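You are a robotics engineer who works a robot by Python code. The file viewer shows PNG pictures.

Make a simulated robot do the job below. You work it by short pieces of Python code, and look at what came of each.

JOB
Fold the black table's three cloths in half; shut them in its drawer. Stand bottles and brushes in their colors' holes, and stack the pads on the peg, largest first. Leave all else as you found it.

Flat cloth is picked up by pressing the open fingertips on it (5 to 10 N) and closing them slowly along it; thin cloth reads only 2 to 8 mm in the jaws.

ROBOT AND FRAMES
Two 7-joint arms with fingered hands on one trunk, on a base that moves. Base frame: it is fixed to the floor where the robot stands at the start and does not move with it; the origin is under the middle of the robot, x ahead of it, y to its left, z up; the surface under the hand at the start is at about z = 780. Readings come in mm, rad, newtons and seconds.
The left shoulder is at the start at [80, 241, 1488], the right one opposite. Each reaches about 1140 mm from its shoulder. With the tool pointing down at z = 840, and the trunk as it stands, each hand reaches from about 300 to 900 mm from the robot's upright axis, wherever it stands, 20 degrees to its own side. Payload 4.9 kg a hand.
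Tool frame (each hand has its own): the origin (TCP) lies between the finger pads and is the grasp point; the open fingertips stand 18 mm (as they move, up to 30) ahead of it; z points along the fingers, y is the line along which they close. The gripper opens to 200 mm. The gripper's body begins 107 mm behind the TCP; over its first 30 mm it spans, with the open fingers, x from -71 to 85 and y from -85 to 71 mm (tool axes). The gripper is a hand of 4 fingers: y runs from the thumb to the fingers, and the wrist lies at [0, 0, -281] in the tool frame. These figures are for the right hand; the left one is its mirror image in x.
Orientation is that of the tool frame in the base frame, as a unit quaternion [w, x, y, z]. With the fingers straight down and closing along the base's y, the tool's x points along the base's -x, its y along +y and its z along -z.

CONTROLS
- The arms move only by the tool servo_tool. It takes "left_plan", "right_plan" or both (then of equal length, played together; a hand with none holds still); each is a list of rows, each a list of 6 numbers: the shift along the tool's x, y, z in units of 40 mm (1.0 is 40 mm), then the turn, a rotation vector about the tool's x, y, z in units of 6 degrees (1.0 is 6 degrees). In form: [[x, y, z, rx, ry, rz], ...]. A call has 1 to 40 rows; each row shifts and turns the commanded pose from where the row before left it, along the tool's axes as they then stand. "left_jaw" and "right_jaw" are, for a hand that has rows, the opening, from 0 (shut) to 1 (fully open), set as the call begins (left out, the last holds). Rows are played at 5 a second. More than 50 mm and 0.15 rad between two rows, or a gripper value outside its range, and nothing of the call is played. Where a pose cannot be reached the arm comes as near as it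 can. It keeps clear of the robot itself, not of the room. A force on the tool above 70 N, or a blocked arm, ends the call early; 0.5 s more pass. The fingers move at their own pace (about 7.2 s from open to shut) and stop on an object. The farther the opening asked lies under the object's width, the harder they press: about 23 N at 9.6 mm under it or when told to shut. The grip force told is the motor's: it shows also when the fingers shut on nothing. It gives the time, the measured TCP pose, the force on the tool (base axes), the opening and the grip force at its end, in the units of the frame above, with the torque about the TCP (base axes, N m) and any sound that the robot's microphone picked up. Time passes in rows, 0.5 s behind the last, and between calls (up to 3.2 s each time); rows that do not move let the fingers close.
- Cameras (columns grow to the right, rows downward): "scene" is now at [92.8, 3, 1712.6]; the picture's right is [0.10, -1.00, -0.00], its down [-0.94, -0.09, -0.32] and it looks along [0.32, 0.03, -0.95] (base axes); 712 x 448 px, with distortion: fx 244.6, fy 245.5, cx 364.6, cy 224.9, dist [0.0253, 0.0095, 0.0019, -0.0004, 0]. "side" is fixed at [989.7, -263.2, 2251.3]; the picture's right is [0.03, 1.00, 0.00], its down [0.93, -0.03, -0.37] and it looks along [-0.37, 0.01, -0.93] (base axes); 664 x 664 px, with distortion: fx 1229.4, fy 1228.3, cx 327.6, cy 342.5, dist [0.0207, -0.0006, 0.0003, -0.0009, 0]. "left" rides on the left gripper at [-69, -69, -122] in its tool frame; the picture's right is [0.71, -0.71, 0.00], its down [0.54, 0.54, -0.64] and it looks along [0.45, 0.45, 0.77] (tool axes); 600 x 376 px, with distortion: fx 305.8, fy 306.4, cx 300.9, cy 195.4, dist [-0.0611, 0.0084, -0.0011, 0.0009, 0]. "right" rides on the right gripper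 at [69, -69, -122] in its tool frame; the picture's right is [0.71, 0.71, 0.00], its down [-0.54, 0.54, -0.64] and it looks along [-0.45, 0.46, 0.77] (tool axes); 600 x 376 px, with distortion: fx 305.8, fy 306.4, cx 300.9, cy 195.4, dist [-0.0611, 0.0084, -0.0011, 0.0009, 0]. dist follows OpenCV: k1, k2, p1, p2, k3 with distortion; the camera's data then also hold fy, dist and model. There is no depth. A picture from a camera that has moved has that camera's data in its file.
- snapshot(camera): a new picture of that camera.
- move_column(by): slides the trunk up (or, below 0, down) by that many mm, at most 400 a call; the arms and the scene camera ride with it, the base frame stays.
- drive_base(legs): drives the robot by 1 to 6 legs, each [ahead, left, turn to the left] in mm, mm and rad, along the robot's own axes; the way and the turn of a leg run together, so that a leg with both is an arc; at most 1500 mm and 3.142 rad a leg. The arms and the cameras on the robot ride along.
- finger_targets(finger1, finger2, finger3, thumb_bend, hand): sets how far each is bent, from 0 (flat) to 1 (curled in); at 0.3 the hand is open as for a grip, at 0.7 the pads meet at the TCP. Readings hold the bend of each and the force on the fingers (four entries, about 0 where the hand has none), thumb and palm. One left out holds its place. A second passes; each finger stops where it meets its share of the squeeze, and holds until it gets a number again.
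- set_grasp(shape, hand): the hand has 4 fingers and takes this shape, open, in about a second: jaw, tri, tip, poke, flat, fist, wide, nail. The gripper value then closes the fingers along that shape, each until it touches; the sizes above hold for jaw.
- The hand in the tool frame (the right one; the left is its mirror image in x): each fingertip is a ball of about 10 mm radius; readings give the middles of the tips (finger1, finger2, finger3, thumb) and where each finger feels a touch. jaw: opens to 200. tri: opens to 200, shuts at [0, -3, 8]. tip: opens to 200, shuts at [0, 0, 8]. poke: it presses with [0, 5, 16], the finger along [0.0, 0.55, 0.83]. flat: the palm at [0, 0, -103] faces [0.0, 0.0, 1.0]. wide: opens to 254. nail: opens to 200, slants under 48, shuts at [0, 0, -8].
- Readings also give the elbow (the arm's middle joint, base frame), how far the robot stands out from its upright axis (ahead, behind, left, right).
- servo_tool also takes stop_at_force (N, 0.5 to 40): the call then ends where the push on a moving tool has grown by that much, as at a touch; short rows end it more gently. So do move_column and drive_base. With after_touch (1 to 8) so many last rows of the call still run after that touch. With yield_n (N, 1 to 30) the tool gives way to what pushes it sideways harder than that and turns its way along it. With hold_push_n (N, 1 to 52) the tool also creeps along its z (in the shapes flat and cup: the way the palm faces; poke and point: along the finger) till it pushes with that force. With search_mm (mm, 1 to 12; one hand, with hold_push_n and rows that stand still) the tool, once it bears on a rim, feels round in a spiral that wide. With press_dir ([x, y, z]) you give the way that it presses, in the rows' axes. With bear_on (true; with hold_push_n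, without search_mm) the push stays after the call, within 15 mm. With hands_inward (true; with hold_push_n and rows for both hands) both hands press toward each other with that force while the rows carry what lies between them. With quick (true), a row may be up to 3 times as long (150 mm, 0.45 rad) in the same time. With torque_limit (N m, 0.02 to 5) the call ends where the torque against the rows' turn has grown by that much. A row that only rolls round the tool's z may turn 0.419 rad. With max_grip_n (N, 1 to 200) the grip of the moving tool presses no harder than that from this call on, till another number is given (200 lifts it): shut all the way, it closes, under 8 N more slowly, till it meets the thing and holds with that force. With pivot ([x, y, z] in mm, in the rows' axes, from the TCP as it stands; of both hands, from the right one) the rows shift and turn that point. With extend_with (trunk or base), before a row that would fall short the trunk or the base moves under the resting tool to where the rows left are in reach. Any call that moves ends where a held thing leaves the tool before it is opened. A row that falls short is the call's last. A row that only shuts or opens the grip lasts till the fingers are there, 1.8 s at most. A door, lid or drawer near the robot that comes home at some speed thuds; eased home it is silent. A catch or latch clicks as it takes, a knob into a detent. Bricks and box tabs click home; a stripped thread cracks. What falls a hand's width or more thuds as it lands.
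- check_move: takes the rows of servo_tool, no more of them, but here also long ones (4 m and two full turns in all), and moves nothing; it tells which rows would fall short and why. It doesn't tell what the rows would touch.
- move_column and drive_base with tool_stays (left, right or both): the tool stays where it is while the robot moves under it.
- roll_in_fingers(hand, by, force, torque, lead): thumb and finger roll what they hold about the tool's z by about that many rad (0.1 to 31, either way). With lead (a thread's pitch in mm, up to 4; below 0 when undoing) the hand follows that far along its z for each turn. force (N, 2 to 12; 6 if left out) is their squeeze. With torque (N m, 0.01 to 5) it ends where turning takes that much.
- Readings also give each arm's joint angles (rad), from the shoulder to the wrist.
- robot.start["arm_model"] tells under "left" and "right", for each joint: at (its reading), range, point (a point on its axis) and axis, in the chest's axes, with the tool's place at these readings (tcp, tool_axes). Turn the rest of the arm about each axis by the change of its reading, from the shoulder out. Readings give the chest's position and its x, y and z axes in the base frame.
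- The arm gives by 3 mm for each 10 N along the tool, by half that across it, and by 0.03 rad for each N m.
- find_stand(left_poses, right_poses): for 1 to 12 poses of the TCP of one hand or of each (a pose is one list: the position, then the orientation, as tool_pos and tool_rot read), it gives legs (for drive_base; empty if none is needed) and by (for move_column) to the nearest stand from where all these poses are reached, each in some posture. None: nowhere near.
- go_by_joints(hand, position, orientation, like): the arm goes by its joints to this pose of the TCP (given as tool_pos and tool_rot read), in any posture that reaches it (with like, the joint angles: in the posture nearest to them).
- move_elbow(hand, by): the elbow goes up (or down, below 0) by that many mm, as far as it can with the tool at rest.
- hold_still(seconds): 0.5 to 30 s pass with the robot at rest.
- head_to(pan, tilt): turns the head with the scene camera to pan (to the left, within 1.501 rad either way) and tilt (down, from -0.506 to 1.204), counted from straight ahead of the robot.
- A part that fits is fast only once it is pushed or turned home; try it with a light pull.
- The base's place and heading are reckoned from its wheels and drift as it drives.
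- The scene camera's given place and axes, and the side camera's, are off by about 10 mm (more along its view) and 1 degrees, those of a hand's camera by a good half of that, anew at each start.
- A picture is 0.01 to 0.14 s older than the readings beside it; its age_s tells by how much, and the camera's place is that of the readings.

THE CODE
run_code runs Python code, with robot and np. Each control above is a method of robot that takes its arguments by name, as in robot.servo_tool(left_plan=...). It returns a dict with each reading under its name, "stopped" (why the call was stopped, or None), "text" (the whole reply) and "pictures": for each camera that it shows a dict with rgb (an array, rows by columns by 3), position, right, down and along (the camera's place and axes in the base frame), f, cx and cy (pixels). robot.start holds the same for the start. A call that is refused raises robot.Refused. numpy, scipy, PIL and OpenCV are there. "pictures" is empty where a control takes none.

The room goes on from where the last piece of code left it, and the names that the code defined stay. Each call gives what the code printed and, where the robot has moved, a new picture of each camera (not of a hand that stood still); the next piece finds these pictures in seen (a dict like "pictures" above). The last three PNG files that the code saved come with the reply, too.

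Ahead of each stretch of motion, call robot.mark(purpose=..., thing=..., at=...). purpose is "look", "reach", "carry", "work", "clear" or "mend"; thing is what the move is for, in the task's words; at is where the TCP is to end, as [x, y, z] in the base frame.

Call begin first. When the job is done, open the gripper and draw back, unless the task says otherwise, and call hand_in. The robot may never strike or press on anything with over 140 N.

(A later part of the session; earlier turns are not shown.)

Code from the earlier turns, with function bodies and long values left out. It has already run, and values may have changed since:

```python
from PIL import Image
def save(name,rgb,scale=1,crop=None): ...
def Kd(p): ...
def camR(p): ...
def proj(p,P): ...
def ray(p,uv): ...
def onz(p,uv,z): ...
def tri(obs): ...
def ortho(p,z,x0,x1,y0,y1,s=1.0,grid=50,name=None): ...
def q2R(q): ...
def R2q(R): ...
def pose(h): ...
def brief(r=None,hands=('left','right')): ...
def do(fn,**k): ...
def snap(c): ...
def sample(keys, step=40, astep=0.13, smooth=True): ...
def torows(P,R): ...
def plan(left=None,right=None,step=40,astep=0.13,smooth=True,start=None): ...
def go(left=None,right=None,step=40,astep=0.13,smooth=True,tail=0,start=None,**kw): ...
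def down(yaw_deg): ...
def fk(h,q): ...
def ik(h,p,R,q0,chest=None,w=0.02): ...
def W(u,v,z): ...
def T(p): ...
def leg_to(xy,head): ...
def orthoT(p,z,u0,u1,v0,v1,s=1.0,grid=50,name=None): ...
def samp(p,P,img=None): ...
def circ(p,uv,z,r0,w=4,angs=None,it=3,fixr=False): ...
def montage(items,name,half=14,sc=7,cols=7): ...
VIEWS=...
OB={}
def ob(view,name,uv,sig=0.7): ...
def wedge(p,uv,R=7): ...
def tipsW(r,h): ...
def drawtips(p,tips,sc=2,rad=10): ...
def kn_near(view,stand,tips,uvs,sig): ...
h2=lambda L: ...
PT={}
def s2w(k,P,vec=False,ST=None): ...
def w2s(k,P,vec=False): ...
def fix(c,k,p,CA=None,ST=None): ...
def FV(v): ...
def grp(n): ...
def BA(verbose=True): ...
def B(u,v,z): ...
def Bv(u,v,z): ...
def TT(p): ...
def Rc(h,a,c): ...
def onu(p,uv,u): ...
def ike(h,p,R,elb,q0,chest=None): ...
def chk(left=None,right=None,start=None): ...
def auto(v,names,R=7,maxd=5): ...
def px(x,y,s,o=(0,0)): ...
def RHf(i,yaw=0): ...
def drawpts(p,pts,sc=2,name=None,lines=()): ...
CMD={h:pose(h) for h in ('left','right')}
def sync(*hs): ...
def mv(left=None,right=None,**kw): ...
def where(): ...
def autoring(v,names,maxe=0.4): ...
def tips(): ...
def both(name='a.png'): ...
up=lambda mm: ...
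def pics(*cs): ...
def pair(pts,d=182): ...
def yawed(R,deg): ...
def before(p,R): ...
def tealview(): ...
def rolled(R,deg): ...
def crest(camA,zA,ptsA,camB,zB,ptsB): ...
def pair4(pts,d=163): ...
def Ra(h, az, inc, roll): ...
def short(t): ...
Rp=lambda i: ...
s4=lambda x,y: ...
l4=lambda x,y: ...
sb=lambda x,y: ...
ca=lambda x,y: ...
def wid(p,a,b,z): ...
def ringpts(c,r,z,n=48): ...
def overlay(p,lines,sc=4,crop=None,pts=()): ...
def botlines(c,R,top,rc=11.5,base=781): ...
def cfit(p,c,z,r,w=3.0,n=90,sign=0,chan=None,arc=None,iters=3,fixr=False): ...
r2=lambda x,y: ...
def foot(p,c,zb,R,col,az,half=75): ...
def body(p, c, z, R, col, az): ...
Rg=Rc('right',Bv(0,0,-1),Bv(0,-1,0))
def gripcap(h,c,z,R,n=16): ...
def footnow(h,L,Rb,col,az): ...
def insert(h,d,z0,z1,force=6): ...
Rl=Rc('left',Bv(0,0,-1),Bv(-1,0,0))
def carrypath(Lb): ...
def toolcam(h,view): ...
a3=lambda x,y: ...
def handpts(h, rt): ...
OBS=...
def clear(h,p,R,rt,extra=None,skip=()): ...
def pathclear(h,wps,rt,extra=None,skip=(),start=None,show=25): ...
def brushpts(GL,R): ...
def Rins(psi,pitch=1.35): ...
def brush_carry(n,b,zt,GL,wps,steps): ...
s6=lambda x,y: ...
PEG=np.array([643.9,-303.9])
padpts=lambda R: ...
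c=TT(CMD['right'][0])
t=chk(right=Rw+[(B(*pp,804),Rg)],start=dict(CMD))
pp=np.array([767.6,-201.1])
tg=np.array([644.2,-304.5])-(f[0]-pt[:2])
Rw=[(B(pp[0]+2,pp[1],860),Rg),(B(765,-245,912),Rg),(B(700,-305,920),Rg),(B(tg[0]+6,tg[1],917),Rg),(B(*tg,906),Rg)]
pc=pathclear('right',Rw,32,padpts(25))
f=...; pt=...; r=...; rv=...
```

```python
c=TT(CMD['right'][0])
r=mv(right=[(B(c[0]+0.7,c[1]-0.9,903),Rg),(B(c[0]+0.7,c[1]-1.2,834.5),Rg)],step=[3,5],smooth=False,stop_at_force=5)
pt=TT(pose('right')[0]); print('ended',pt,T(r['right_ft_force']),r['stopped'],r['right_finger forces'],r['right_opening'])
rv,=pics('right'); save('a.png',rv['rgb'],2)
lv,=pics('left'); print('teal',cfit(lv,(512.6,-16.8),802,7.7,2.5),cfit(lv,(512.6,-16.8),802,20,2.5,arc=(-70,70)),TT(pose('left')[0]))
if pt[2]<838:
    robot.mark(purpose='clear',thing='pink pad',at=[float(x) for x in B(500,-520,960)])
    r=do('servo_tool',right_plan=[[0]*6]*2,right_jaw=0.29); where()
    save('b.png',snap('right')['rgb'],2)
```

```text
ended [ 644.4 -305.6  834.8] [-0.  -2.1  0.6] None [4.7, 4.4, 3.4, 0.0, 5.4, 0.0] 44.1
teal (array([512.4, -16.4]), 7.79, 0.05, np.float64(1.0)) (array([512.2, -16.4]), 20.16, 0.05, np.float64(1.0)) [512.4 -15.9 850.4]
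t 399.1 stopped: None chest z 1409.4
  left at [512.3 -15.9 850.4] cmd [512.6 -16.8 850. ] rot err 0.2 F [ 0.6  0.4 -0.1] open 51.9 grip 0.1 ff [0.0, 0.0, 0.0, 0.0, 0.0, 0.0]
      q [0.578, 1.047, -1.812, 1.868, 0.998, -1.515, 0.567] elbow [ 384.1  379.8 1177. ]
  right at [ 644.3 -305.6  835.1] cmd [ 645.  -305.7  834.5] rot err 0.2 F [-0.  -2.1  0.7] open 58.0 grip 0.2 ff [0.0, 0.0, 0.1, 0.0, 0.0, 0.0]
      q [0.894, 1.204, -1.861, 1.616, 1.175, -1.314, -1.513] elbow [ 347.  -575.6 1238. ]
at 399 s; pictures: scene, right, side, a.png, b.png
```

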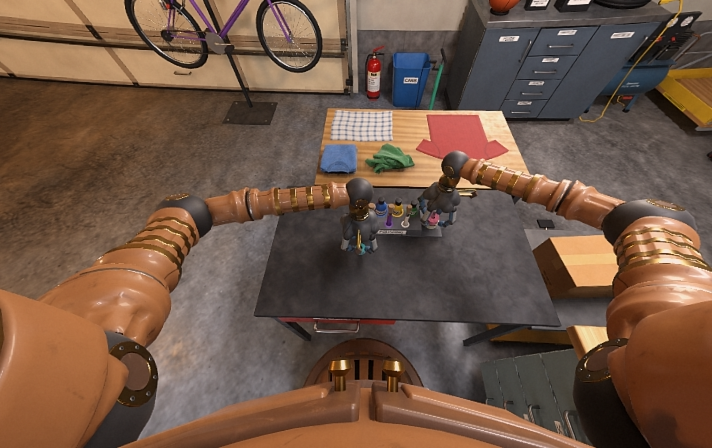

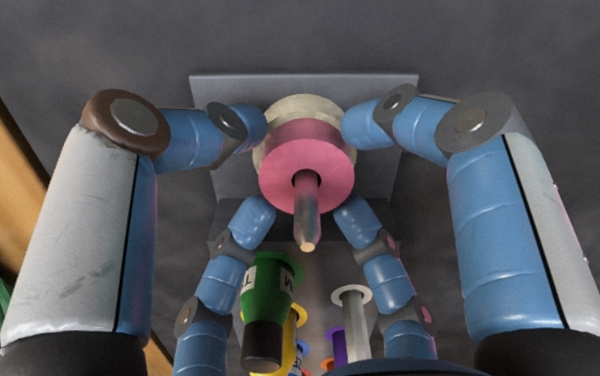

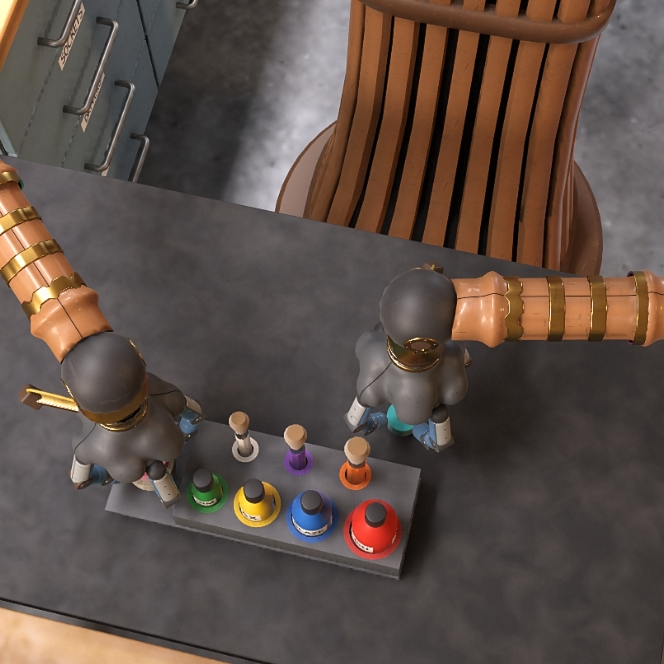

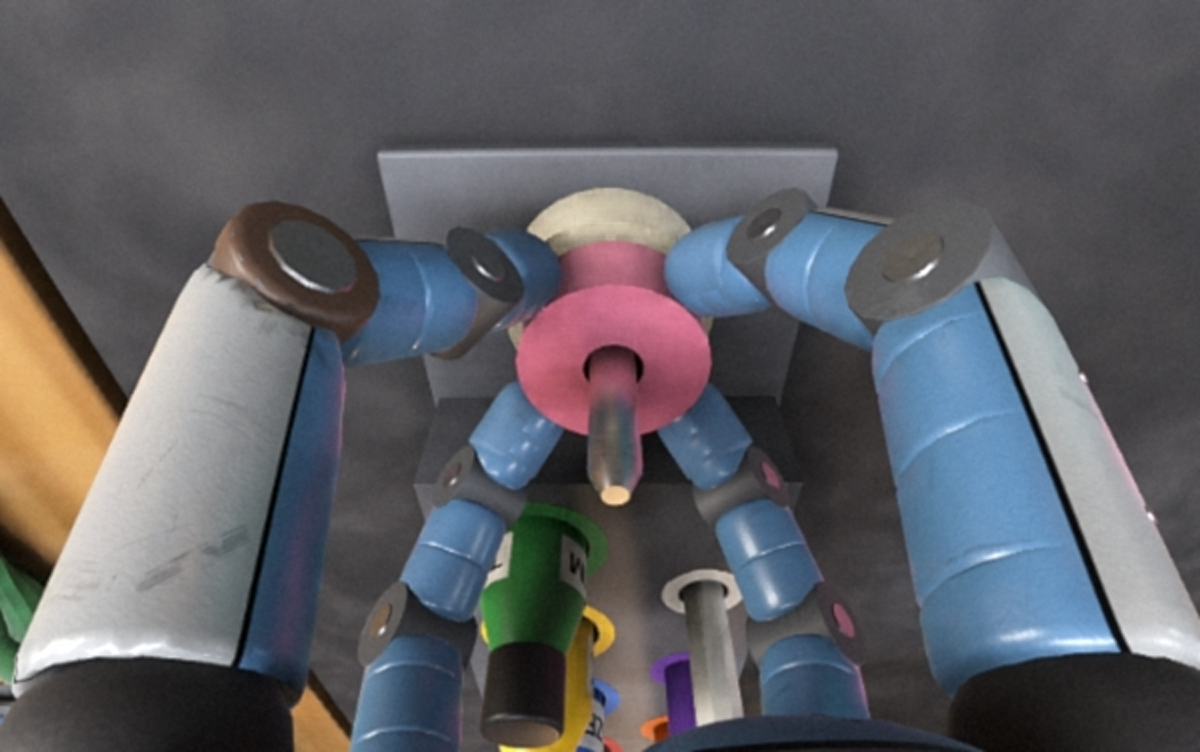

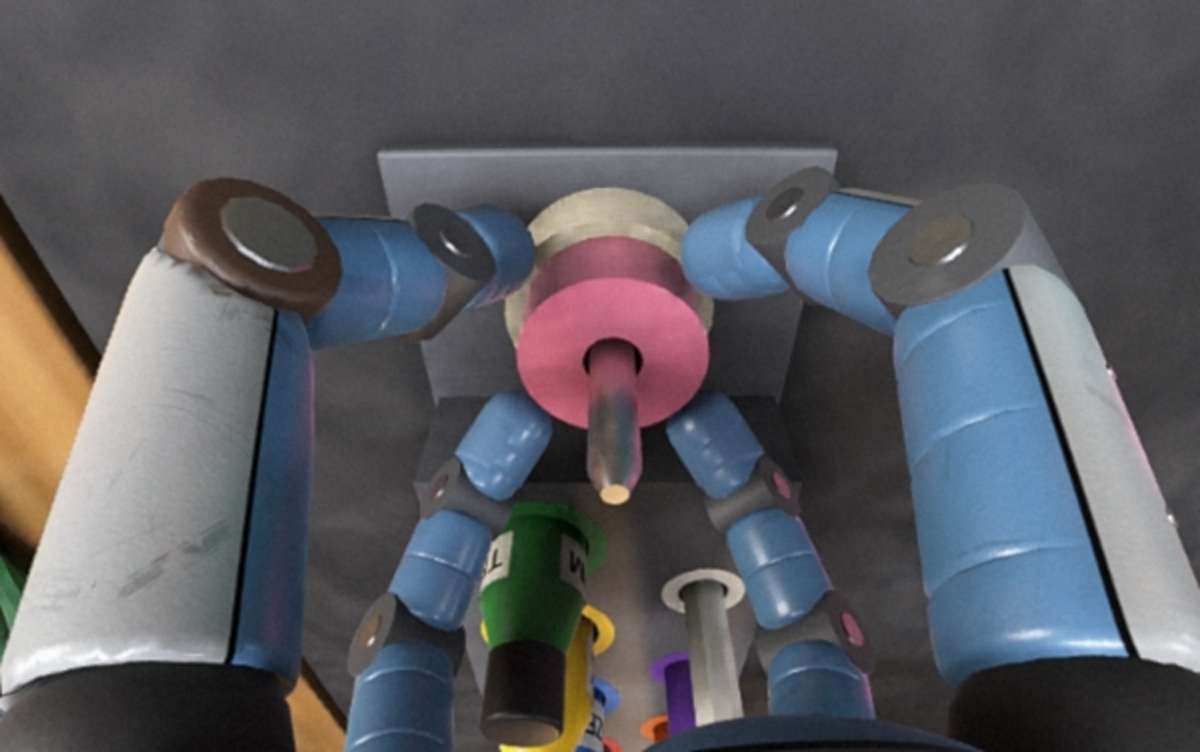

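```python
sync('left'); tp=np.array([512.3,-16.4]); c=TT(CMD['right'][0])
Rw=[(B(c[0],c[1]-1,900),Rg),(B(630,-370,935),Rg),(B(570,-550,960),Rg)]
Lw=[(B(*tp,835),Rl),(B(*tp,820),Rl),(B(*tp,803),Rl)]
t=chk(left=Lw,right=Rw,start=dict(CMD)); print(short(t),pathclear('right',Rw,39))
if 'every row' in t:
    robot.mark(purpose='reach',thing='teal pad',at=[float(x) for x in B(*tp,803)])
    r=mv(left=Lw,right=Rw,step=[20,32,38],left_jaw=0.25,right_jaw=0.45); where()
    r=do('servo_tool',left_plan=[[0]*6]*2,left_jaw=0.0,max_grip_n=4.5); print(r['left_opening'],r['left_gripper_force'],r['left_finger forces'],r['left_fingertips'])
    lv,=pics('left'); pt=TT(pose('left')[0]); f=cfit(lv,pt,802,7.6,2.5); print(pt,f)
    del OBS['pad_teal']
    tg=np.array([643.9,-303.9])-(f[0]-pt[:2]); print(tg)
    Lw=[(B(tp[0]-4,tp[1]-3,845),Rl),(B(498,-110,895),Rl),(B(520,-255,918),Rl),(B(600,-306,921),Rl),(B(tg[0]-5,tg[1],917),Rl),(B(*tg,905.5),Rl)]
    pc=pathclear('left',Lw,27,padpts(20)); print(pc)
    t=chk(left=Lw+[(B(*tg,850),Rl)],start=dict(CMD)); print(short(t))
    if 'every row' in t and min(np.array(r['left_finger forces'])[[0,1,2,4]])>=1.0:
        robot.mark(purpose='carry',thing='teal pad',at=[float(x) for x in B(*tg,855)])
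        r=mv(left=Lw,step=[18,30,36,30,20,8],tail=1); where()
        lv,=pics('left'); pt=TT(pose('left')[0]); f=cfit(lv,pt,pt[2]-1.2,7.6,2.5); print(pt,f)
        Image.fromarray(overlay(lv,[ringpts(PEG,5.3,832),ringpts(PEG,5.3,850)],5,(200,0,400,240))).save('a.png')
```

```text
every row is in reach {'rack': (0.4, [645.0, -306.0, 835.0]), 'green': (11.0, [645.0, -306.0, 835.0]), 'peg': (21.2, [645.0, -306.0, 876.0])}
t 402.6 stopped: None chest z 1410.2
  left at [512.1 -17.4 803.5] cmd [512.3 -16.4 803. ] rot err 0.2 F [2.3 0.8 1.5] open 50.2 grip 0.1 ff [0.0, 0.0, 0.0, 0.0, 0.0, 0.0]
      q [0.571, 1.004, -1.862, 1.787, 0.949, -1.443, 0.539] elbow [ 376.   371.3 1160. ]
  right at [ 569.3 -550.   961.5] cmd [ 570. -550.  960.] rot err 0.2 F [ 0.7 -0.2 -0.2] open 89.9 grip 0.0 ff [0.0, 0.1, 0.1, 0.0, 0.1, 0.0]
      q [1.367, 1.407, -1.799, 1.806, 1.347, -1.388, -1.862] elbow [ 188.3 -703.4 1328. ]
36.2 4.3 [3.6, 3.3, 3.3, 0.0, 3.4, 0.0] [[-26.7, 0.0, 7.9], [-0.2, 26.8, 7.5], [27.5, 0.7, 7.4], [0.0, -27.4, 8.4]]
[512.1 -17.2 803.5] (array([514.3, -16.7]), 7.59, 0.2, np.float64(1.0))
[ 641.7 -304.4]
{'table': (-1.0, [512.0, -16.0, 803.0]), 'rack': (14.6, [512.0, -16.0, 803.0]), 'peg': (6.5, [642.0, -304.0, 906.0]), 'b_orange': (18.4, [512.0, -16.0, 803.0]), 'b_purple': (24.7, [509.0, -182.0, 906.0]), 'b_white': (13.0, [537.0, -266.0, 919.0])}
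every row is in reach
t 408.1 stopped: None chest z 1409.9
  left at [ 642.2 -305.5  905.3] cmd [ 641.7 -304.4  905.5] rot err 0.3 F [0.3 0.4 1. ] open 36.0 grip 3.8 ff [3.1, 2.9, 3.1, 0.0, 3.1, 0.1]
      q [-0.264, 1.196, -1.424, 0.925, 1.18, -1.459, 0.379] elbow [ 441.    57.3 1252. ]
  right at [ 569.5 -549.8  961.3] cmd [ 570. -550.  960.] rot err 0.2 F [-0.   0.5  2.1] open 89.9 grip 0.1 ff [0.0, 0.0, 0.1, 0.1, 0.0, 0.0]
      q [1.367, 1.408, -1.798, 1.81, 1.347, -1.389, -1.857] elbow [ 189.3 -703.1 1329. ]
  ! left_touch: [[-17.9, 1.7, 7.4], [1.2, 19.0, 7.5], [19.8, -2.1, 8.2], [0.6, -19.0, 7.9]]
[ 642.2 -305.5  905.3] (array([ 644.8, -305.1]), 7.42, 0.29, np.float64(1.0))
at 408 s; pictures: scene, right, left, side, a.png
```

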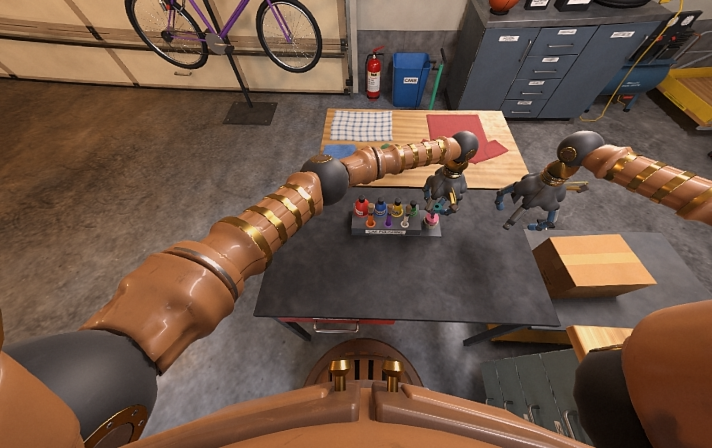

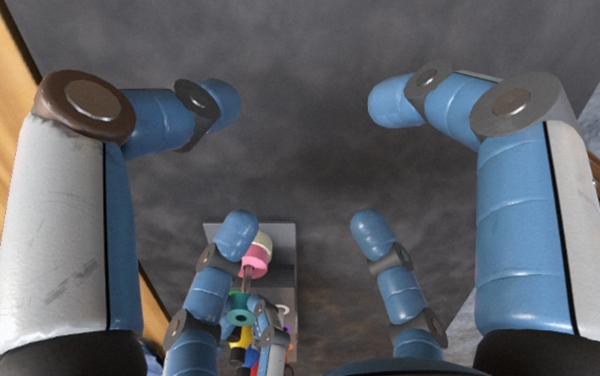

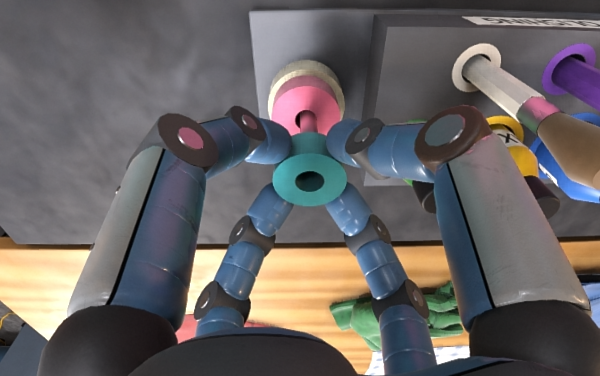

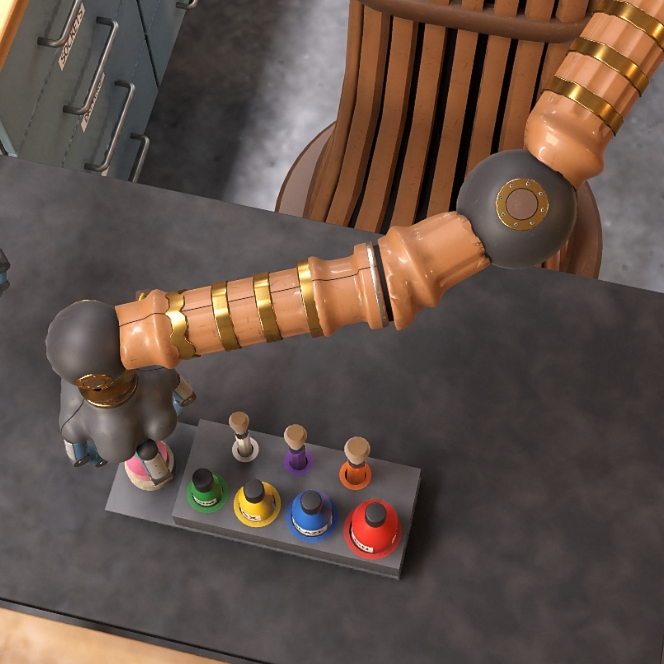

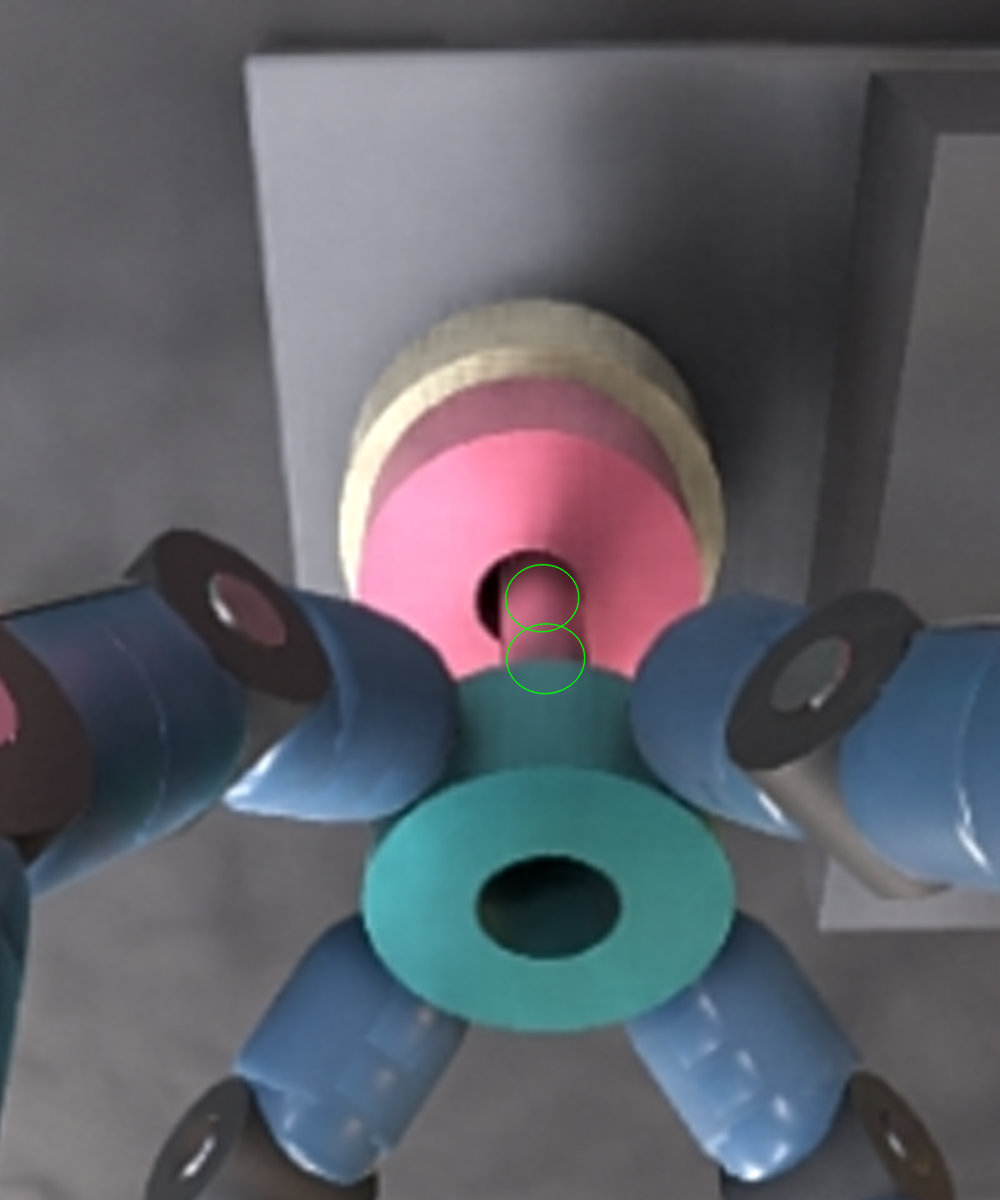

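```python
c=TT(CMD['left'][0])
r=mv(left=[(B(c[0]+0.7,c[1]+1.2,902.5),Rl),(B(c[0]+0.7,c[1]+1.2,856),Rl)],step=[3,5],smooth=False,stop_at_force=5)
pt=TT(pose('left')[0]); print('ended',pt,T(r['left_ft_force']),r['stopped'],r['left_finger forces'],r['left_opening'])
save('a.png',snap('left')['rgb'],2)
if pt[2]<860:
    robot.mark(purpose='clear',thing='teal pad',at=[float(x) for x in B(450,200,1000)])
    r=do('servo_tool',left_plan=[[0]*6]*2,left_jaw=0.26); where()
    save('b.png',snap('left')['rgb'],2)
```

```text
ended [ 642.5 -304.   856.1] [1.1 0.7 0.8] None [3.5, 3.5, 3.0, 0.1, 3.2, 0.0] 36.5
t 412.7 stopped: None chest z 1409.9
  left at [ 642.4 -304.1  856.1] cmd [ 642.4 -303.2  856. ] rot err 0.3 F [1.1 0.7 0.9] open 52.5 grip 0.1 ff [0.1, 0.0, 0.1, 0.1, 0.0, 0.1]
      q [-0.302, 1.145, -1.417, 0.826, 1.15, -1.391, 0.332] elbow [ 427.    44.1 1231. ]
  right at [ 569.5 -549.9  961.2] cmd [ 570. -550.  960.] rot err 0.2 F [-0.   0.4  2.1] open 89.9 grip 0.1 ff [0.0, 0.0, 0.0, 0.0, 0.1, 0.0]
      q [1.365, 1.408, -1.798, 1.81, 1.347, -1.389, -1.857] elbow [ 189.3 -703.1 1329. ]
at 413 s; pictures: scene, left, side, a.png, b.png
```

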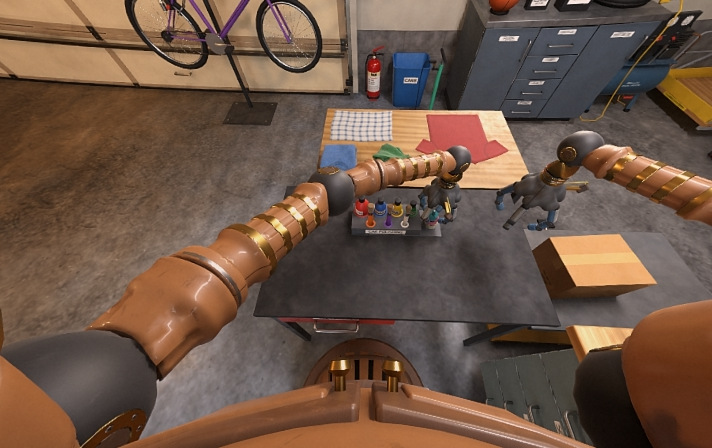

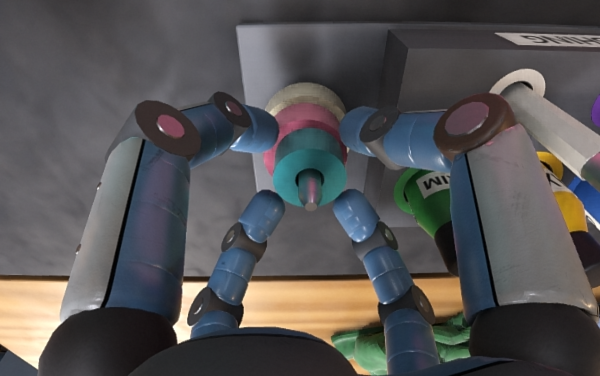

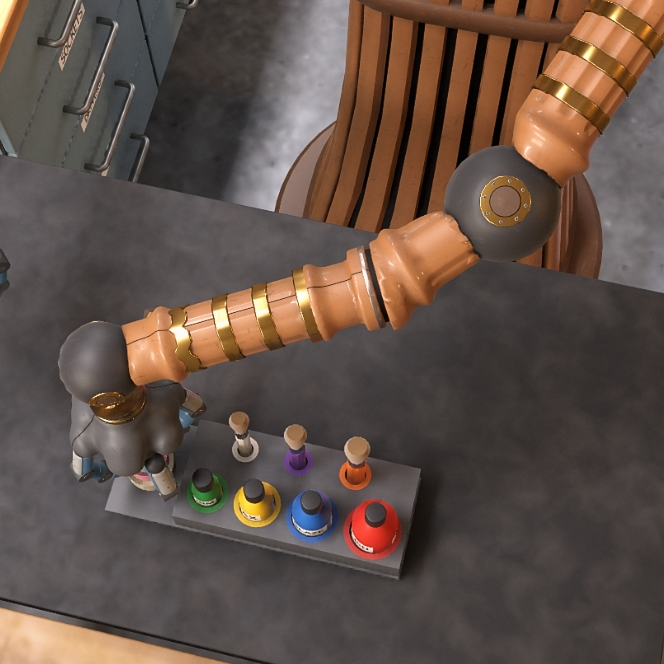

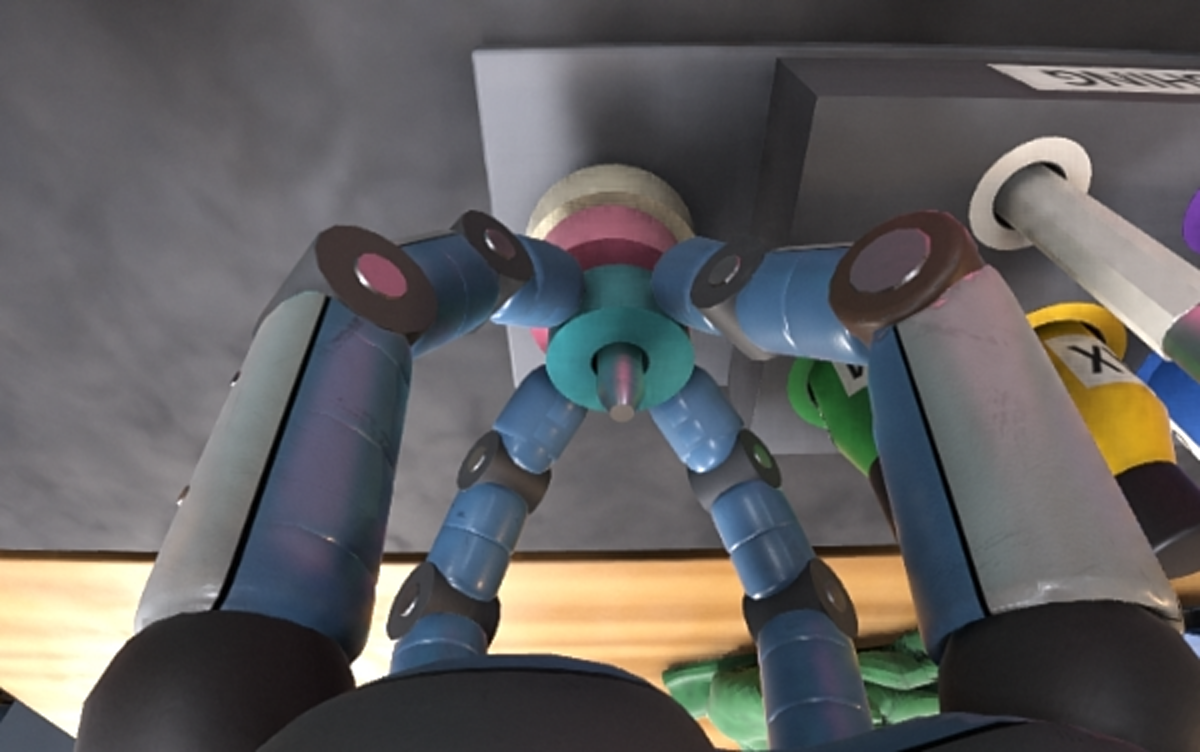

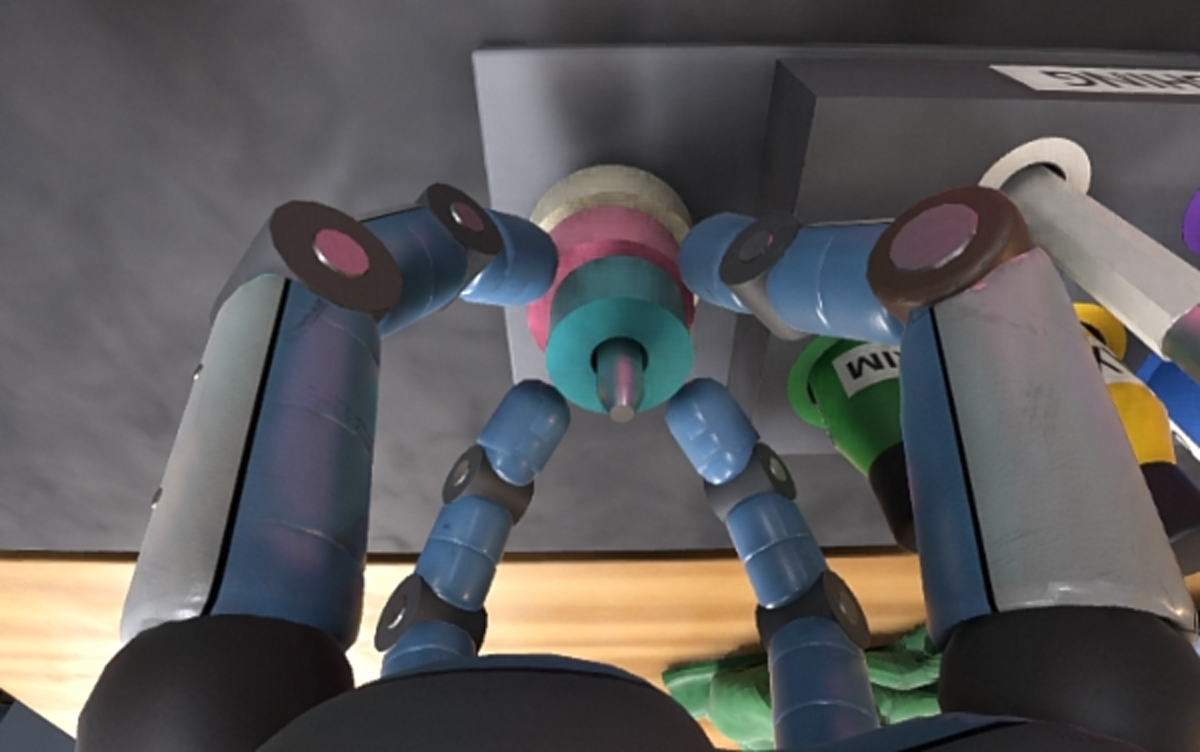

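```python
c=TT(CMD['left'][0])
Lw=[(B(c[0],c[1]-1,930),Rl),(B(600,-285,1000),Rl),(B(500,-60,1020),Rl),(B(450,170,1020),Rl)]
print(pathclear('left',Lw,46)); t=chk(left=Lw,start=dict(CMD)); print(short(t))
if 'every row' in t:
    r=mv(left=Lw,step=[22,35,42,38],left_jaw=0.45,tail=1); where()
    sd_,l_,r_,sc_=pics('side','left','right','scene')
    save('a.png',sd_['rgb'],4,(90,390,440,600))
    Image.fromarray(overlay(sc_,[np.array([PT['h_r'],PT['h_l']])],4,(230,160,580,350),[PT['d_br']])).save('b.png')
    for n in ('orange','purple','white'): pass
    print('teal top',cfit(sd_,PEG,853.7,20,2.5))
    s0=fix(*VIEWS['sc0'])
    save('c.png',VIEWS['sc0'][2]['rgb'],2)
```

```text
{'rack': (11.9, [642.0, -303.0, 856.0]), 'green': (8.8, [642.0, -303.0, 856.0])}
every row is in reach
t 417.7 stopped: None chest z 1410.0
  left at [ 450.1  169.8 1020.3] cmd [ 450.  170. 1020.] rot err 0.1 F [1.9 0.4 0.3] open 90.8 grip 0.1 ff [0.0, 0.0, 0.0, 0.0, 0.0, 0.1]
      q [1.052, 1.264, -1.712, 2.334, 1.25, -1.682, 0.48] elbow [ 284.8  551.5 1269. ]
  right at [ 569.6 -549.8  961.3] cmd [ 570. -550.  960.] rot err 0.2 F [-0.5 -0.9 -0.2] open 89.9 grip 0.0 ff [0.0, 0.0, 0.0, 0.0, 0.0, 0.0]
      q [1.365, 1.407, -1.799, 1.801, 1.349, -1.388, -1.866] elbow [ 189.3 -703.1 1328. ]
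teal top (array([ 644. , -304.4]), 19.97, 0.2, np.float64(0.92))
at 418 s; pictures: scene, left, side, a.png, b.png, c.png
```

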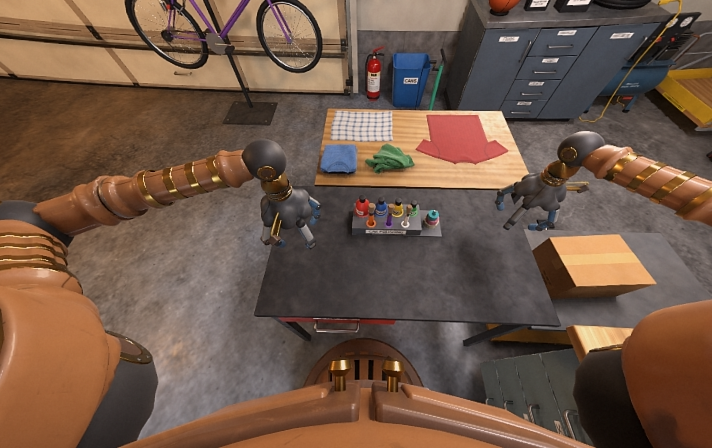

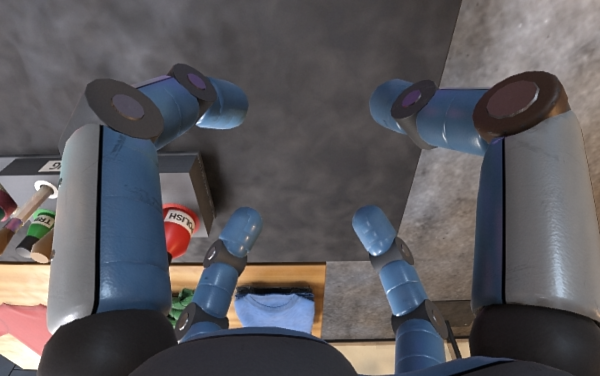

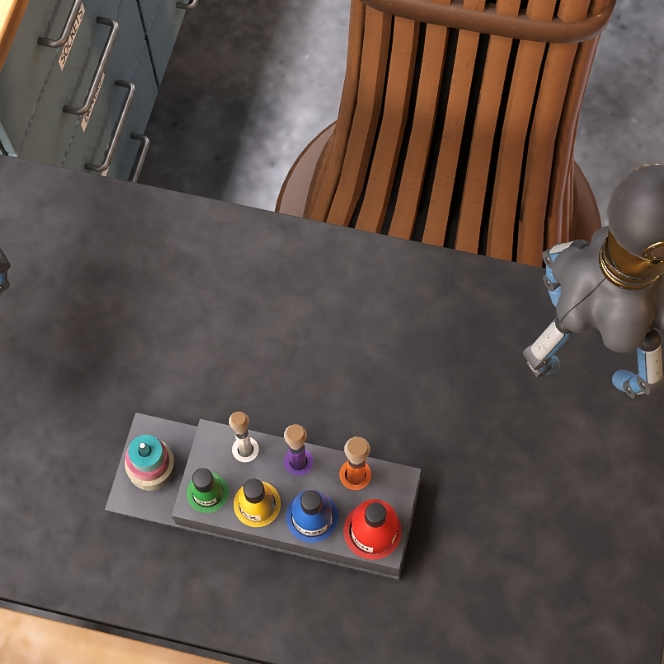

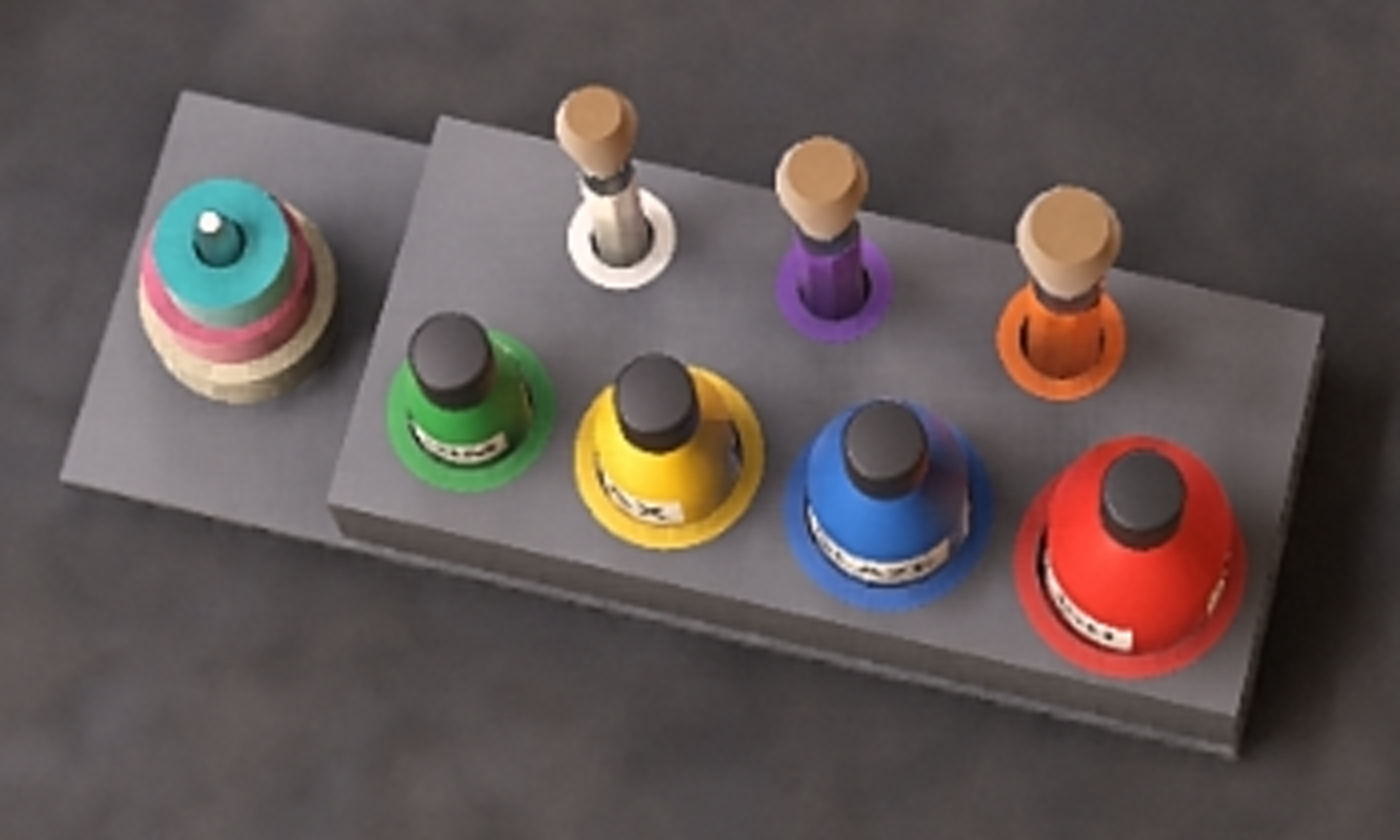

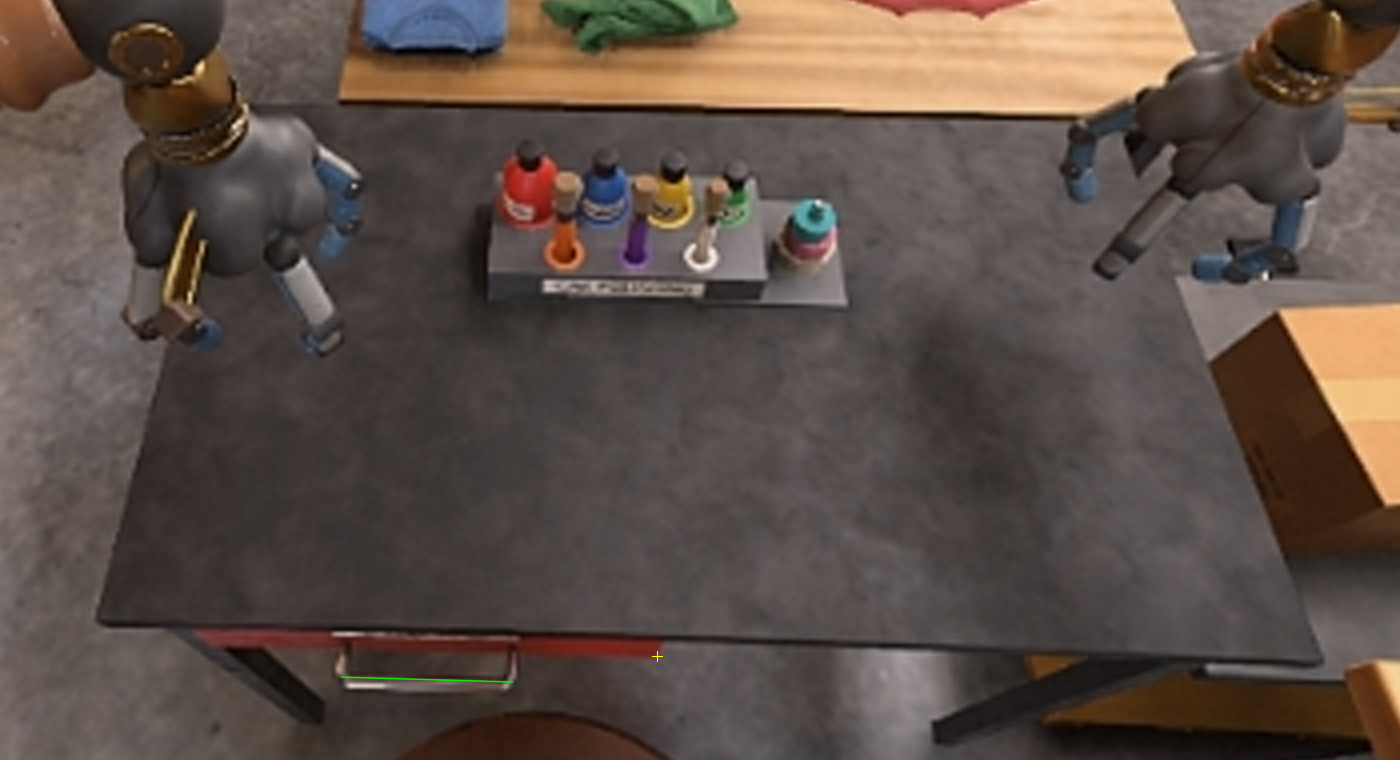

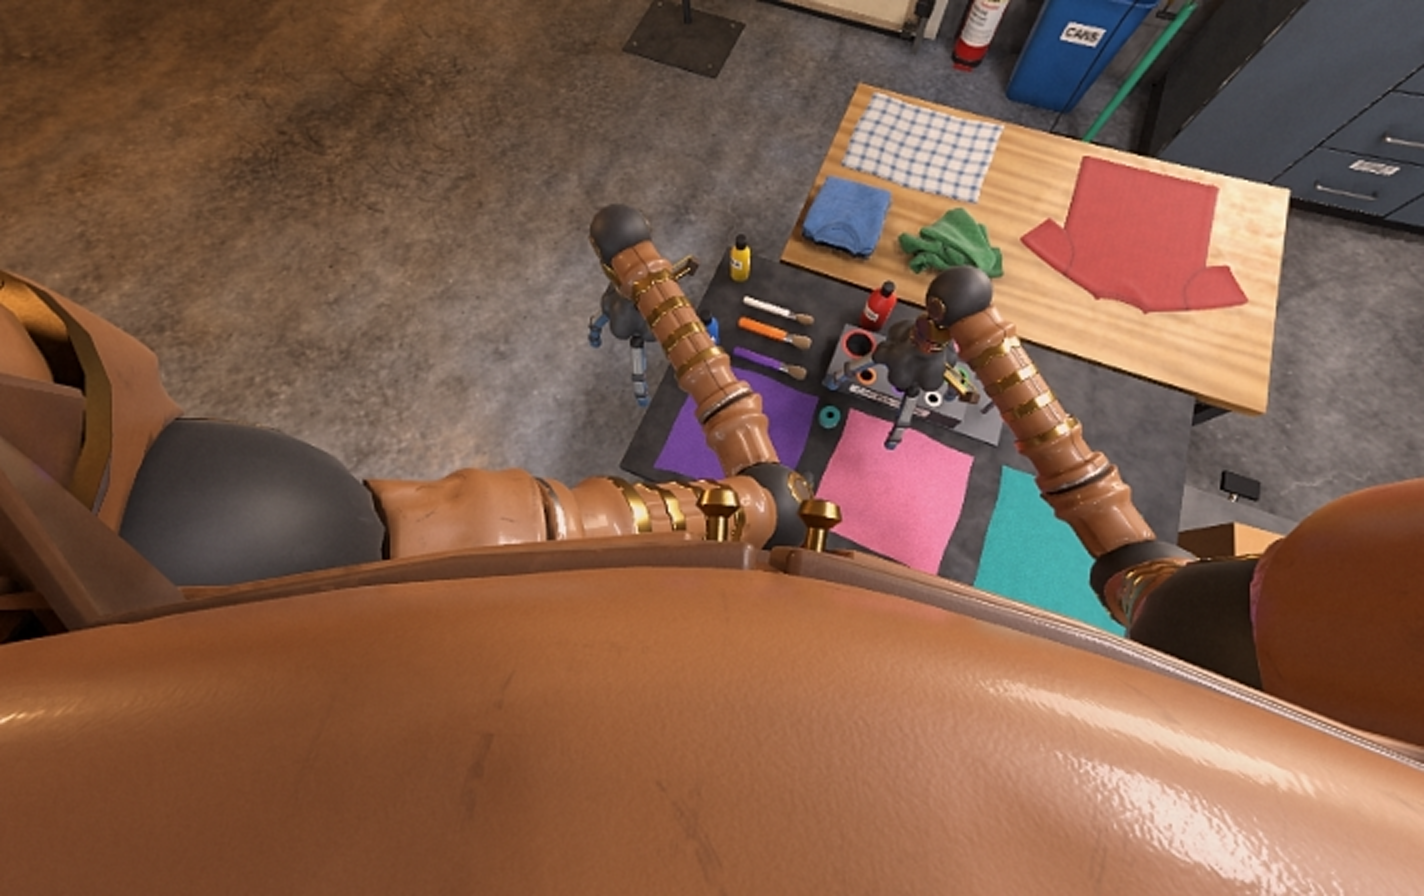

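```python
ims=[]
for v in (FV('sc2'),FV('sc10'),sc_):
    ims.append(orthoT(v,673,190,300,-180,200,3))
Image.fromarray(np.vstack(ims)).save('a.png')
ims=[overlay(FV(v),[np.array([PT['h_r'],PT['h_l']]),np.array([PT['p_r'],PT['p_l']])],2,None,[PT['d_br'],PT['p_r'],PT['p_l']]) for v in ('l2','r10')]
Image.fromarray(np.vstack(ims)).save('b.png')
print([(k,np.round(v[0],1).tolist()) for k,v in OB.items() if k[1] in ('h_l','h_r','p_l','p_r','d_br')])
```

```text
[(('r1', 'h_r'), [391.3, 195.8]), (('r1', 'h_l'), [428.3, 233.3]), (('r1', 'p_r'), [377.1, 202.1]), (('r1', 'p_l'), [416.6, 238.8]), (('sc1', 'h_r'), [348.1, 264.1]), (('sc1', 'h_l'), [313.8, 263.6]), (('sc1', 'p_r'), [349.1, 256.4]), (('sc1', 'p_l'), [315.2, 256.1]), (('r1', 'd_br'), [330.8, 150.5]), (('l2', 'p_l'), [269.2, 26.6]), (('l2', 'p_r'), [276.0, 145.0]), (('l2', 'd_br'), [268.6, 202.2]), (('sc2', 'd_br'), [378.3, 261.8])]
at 418 s; pictures: a.png, b.png
```

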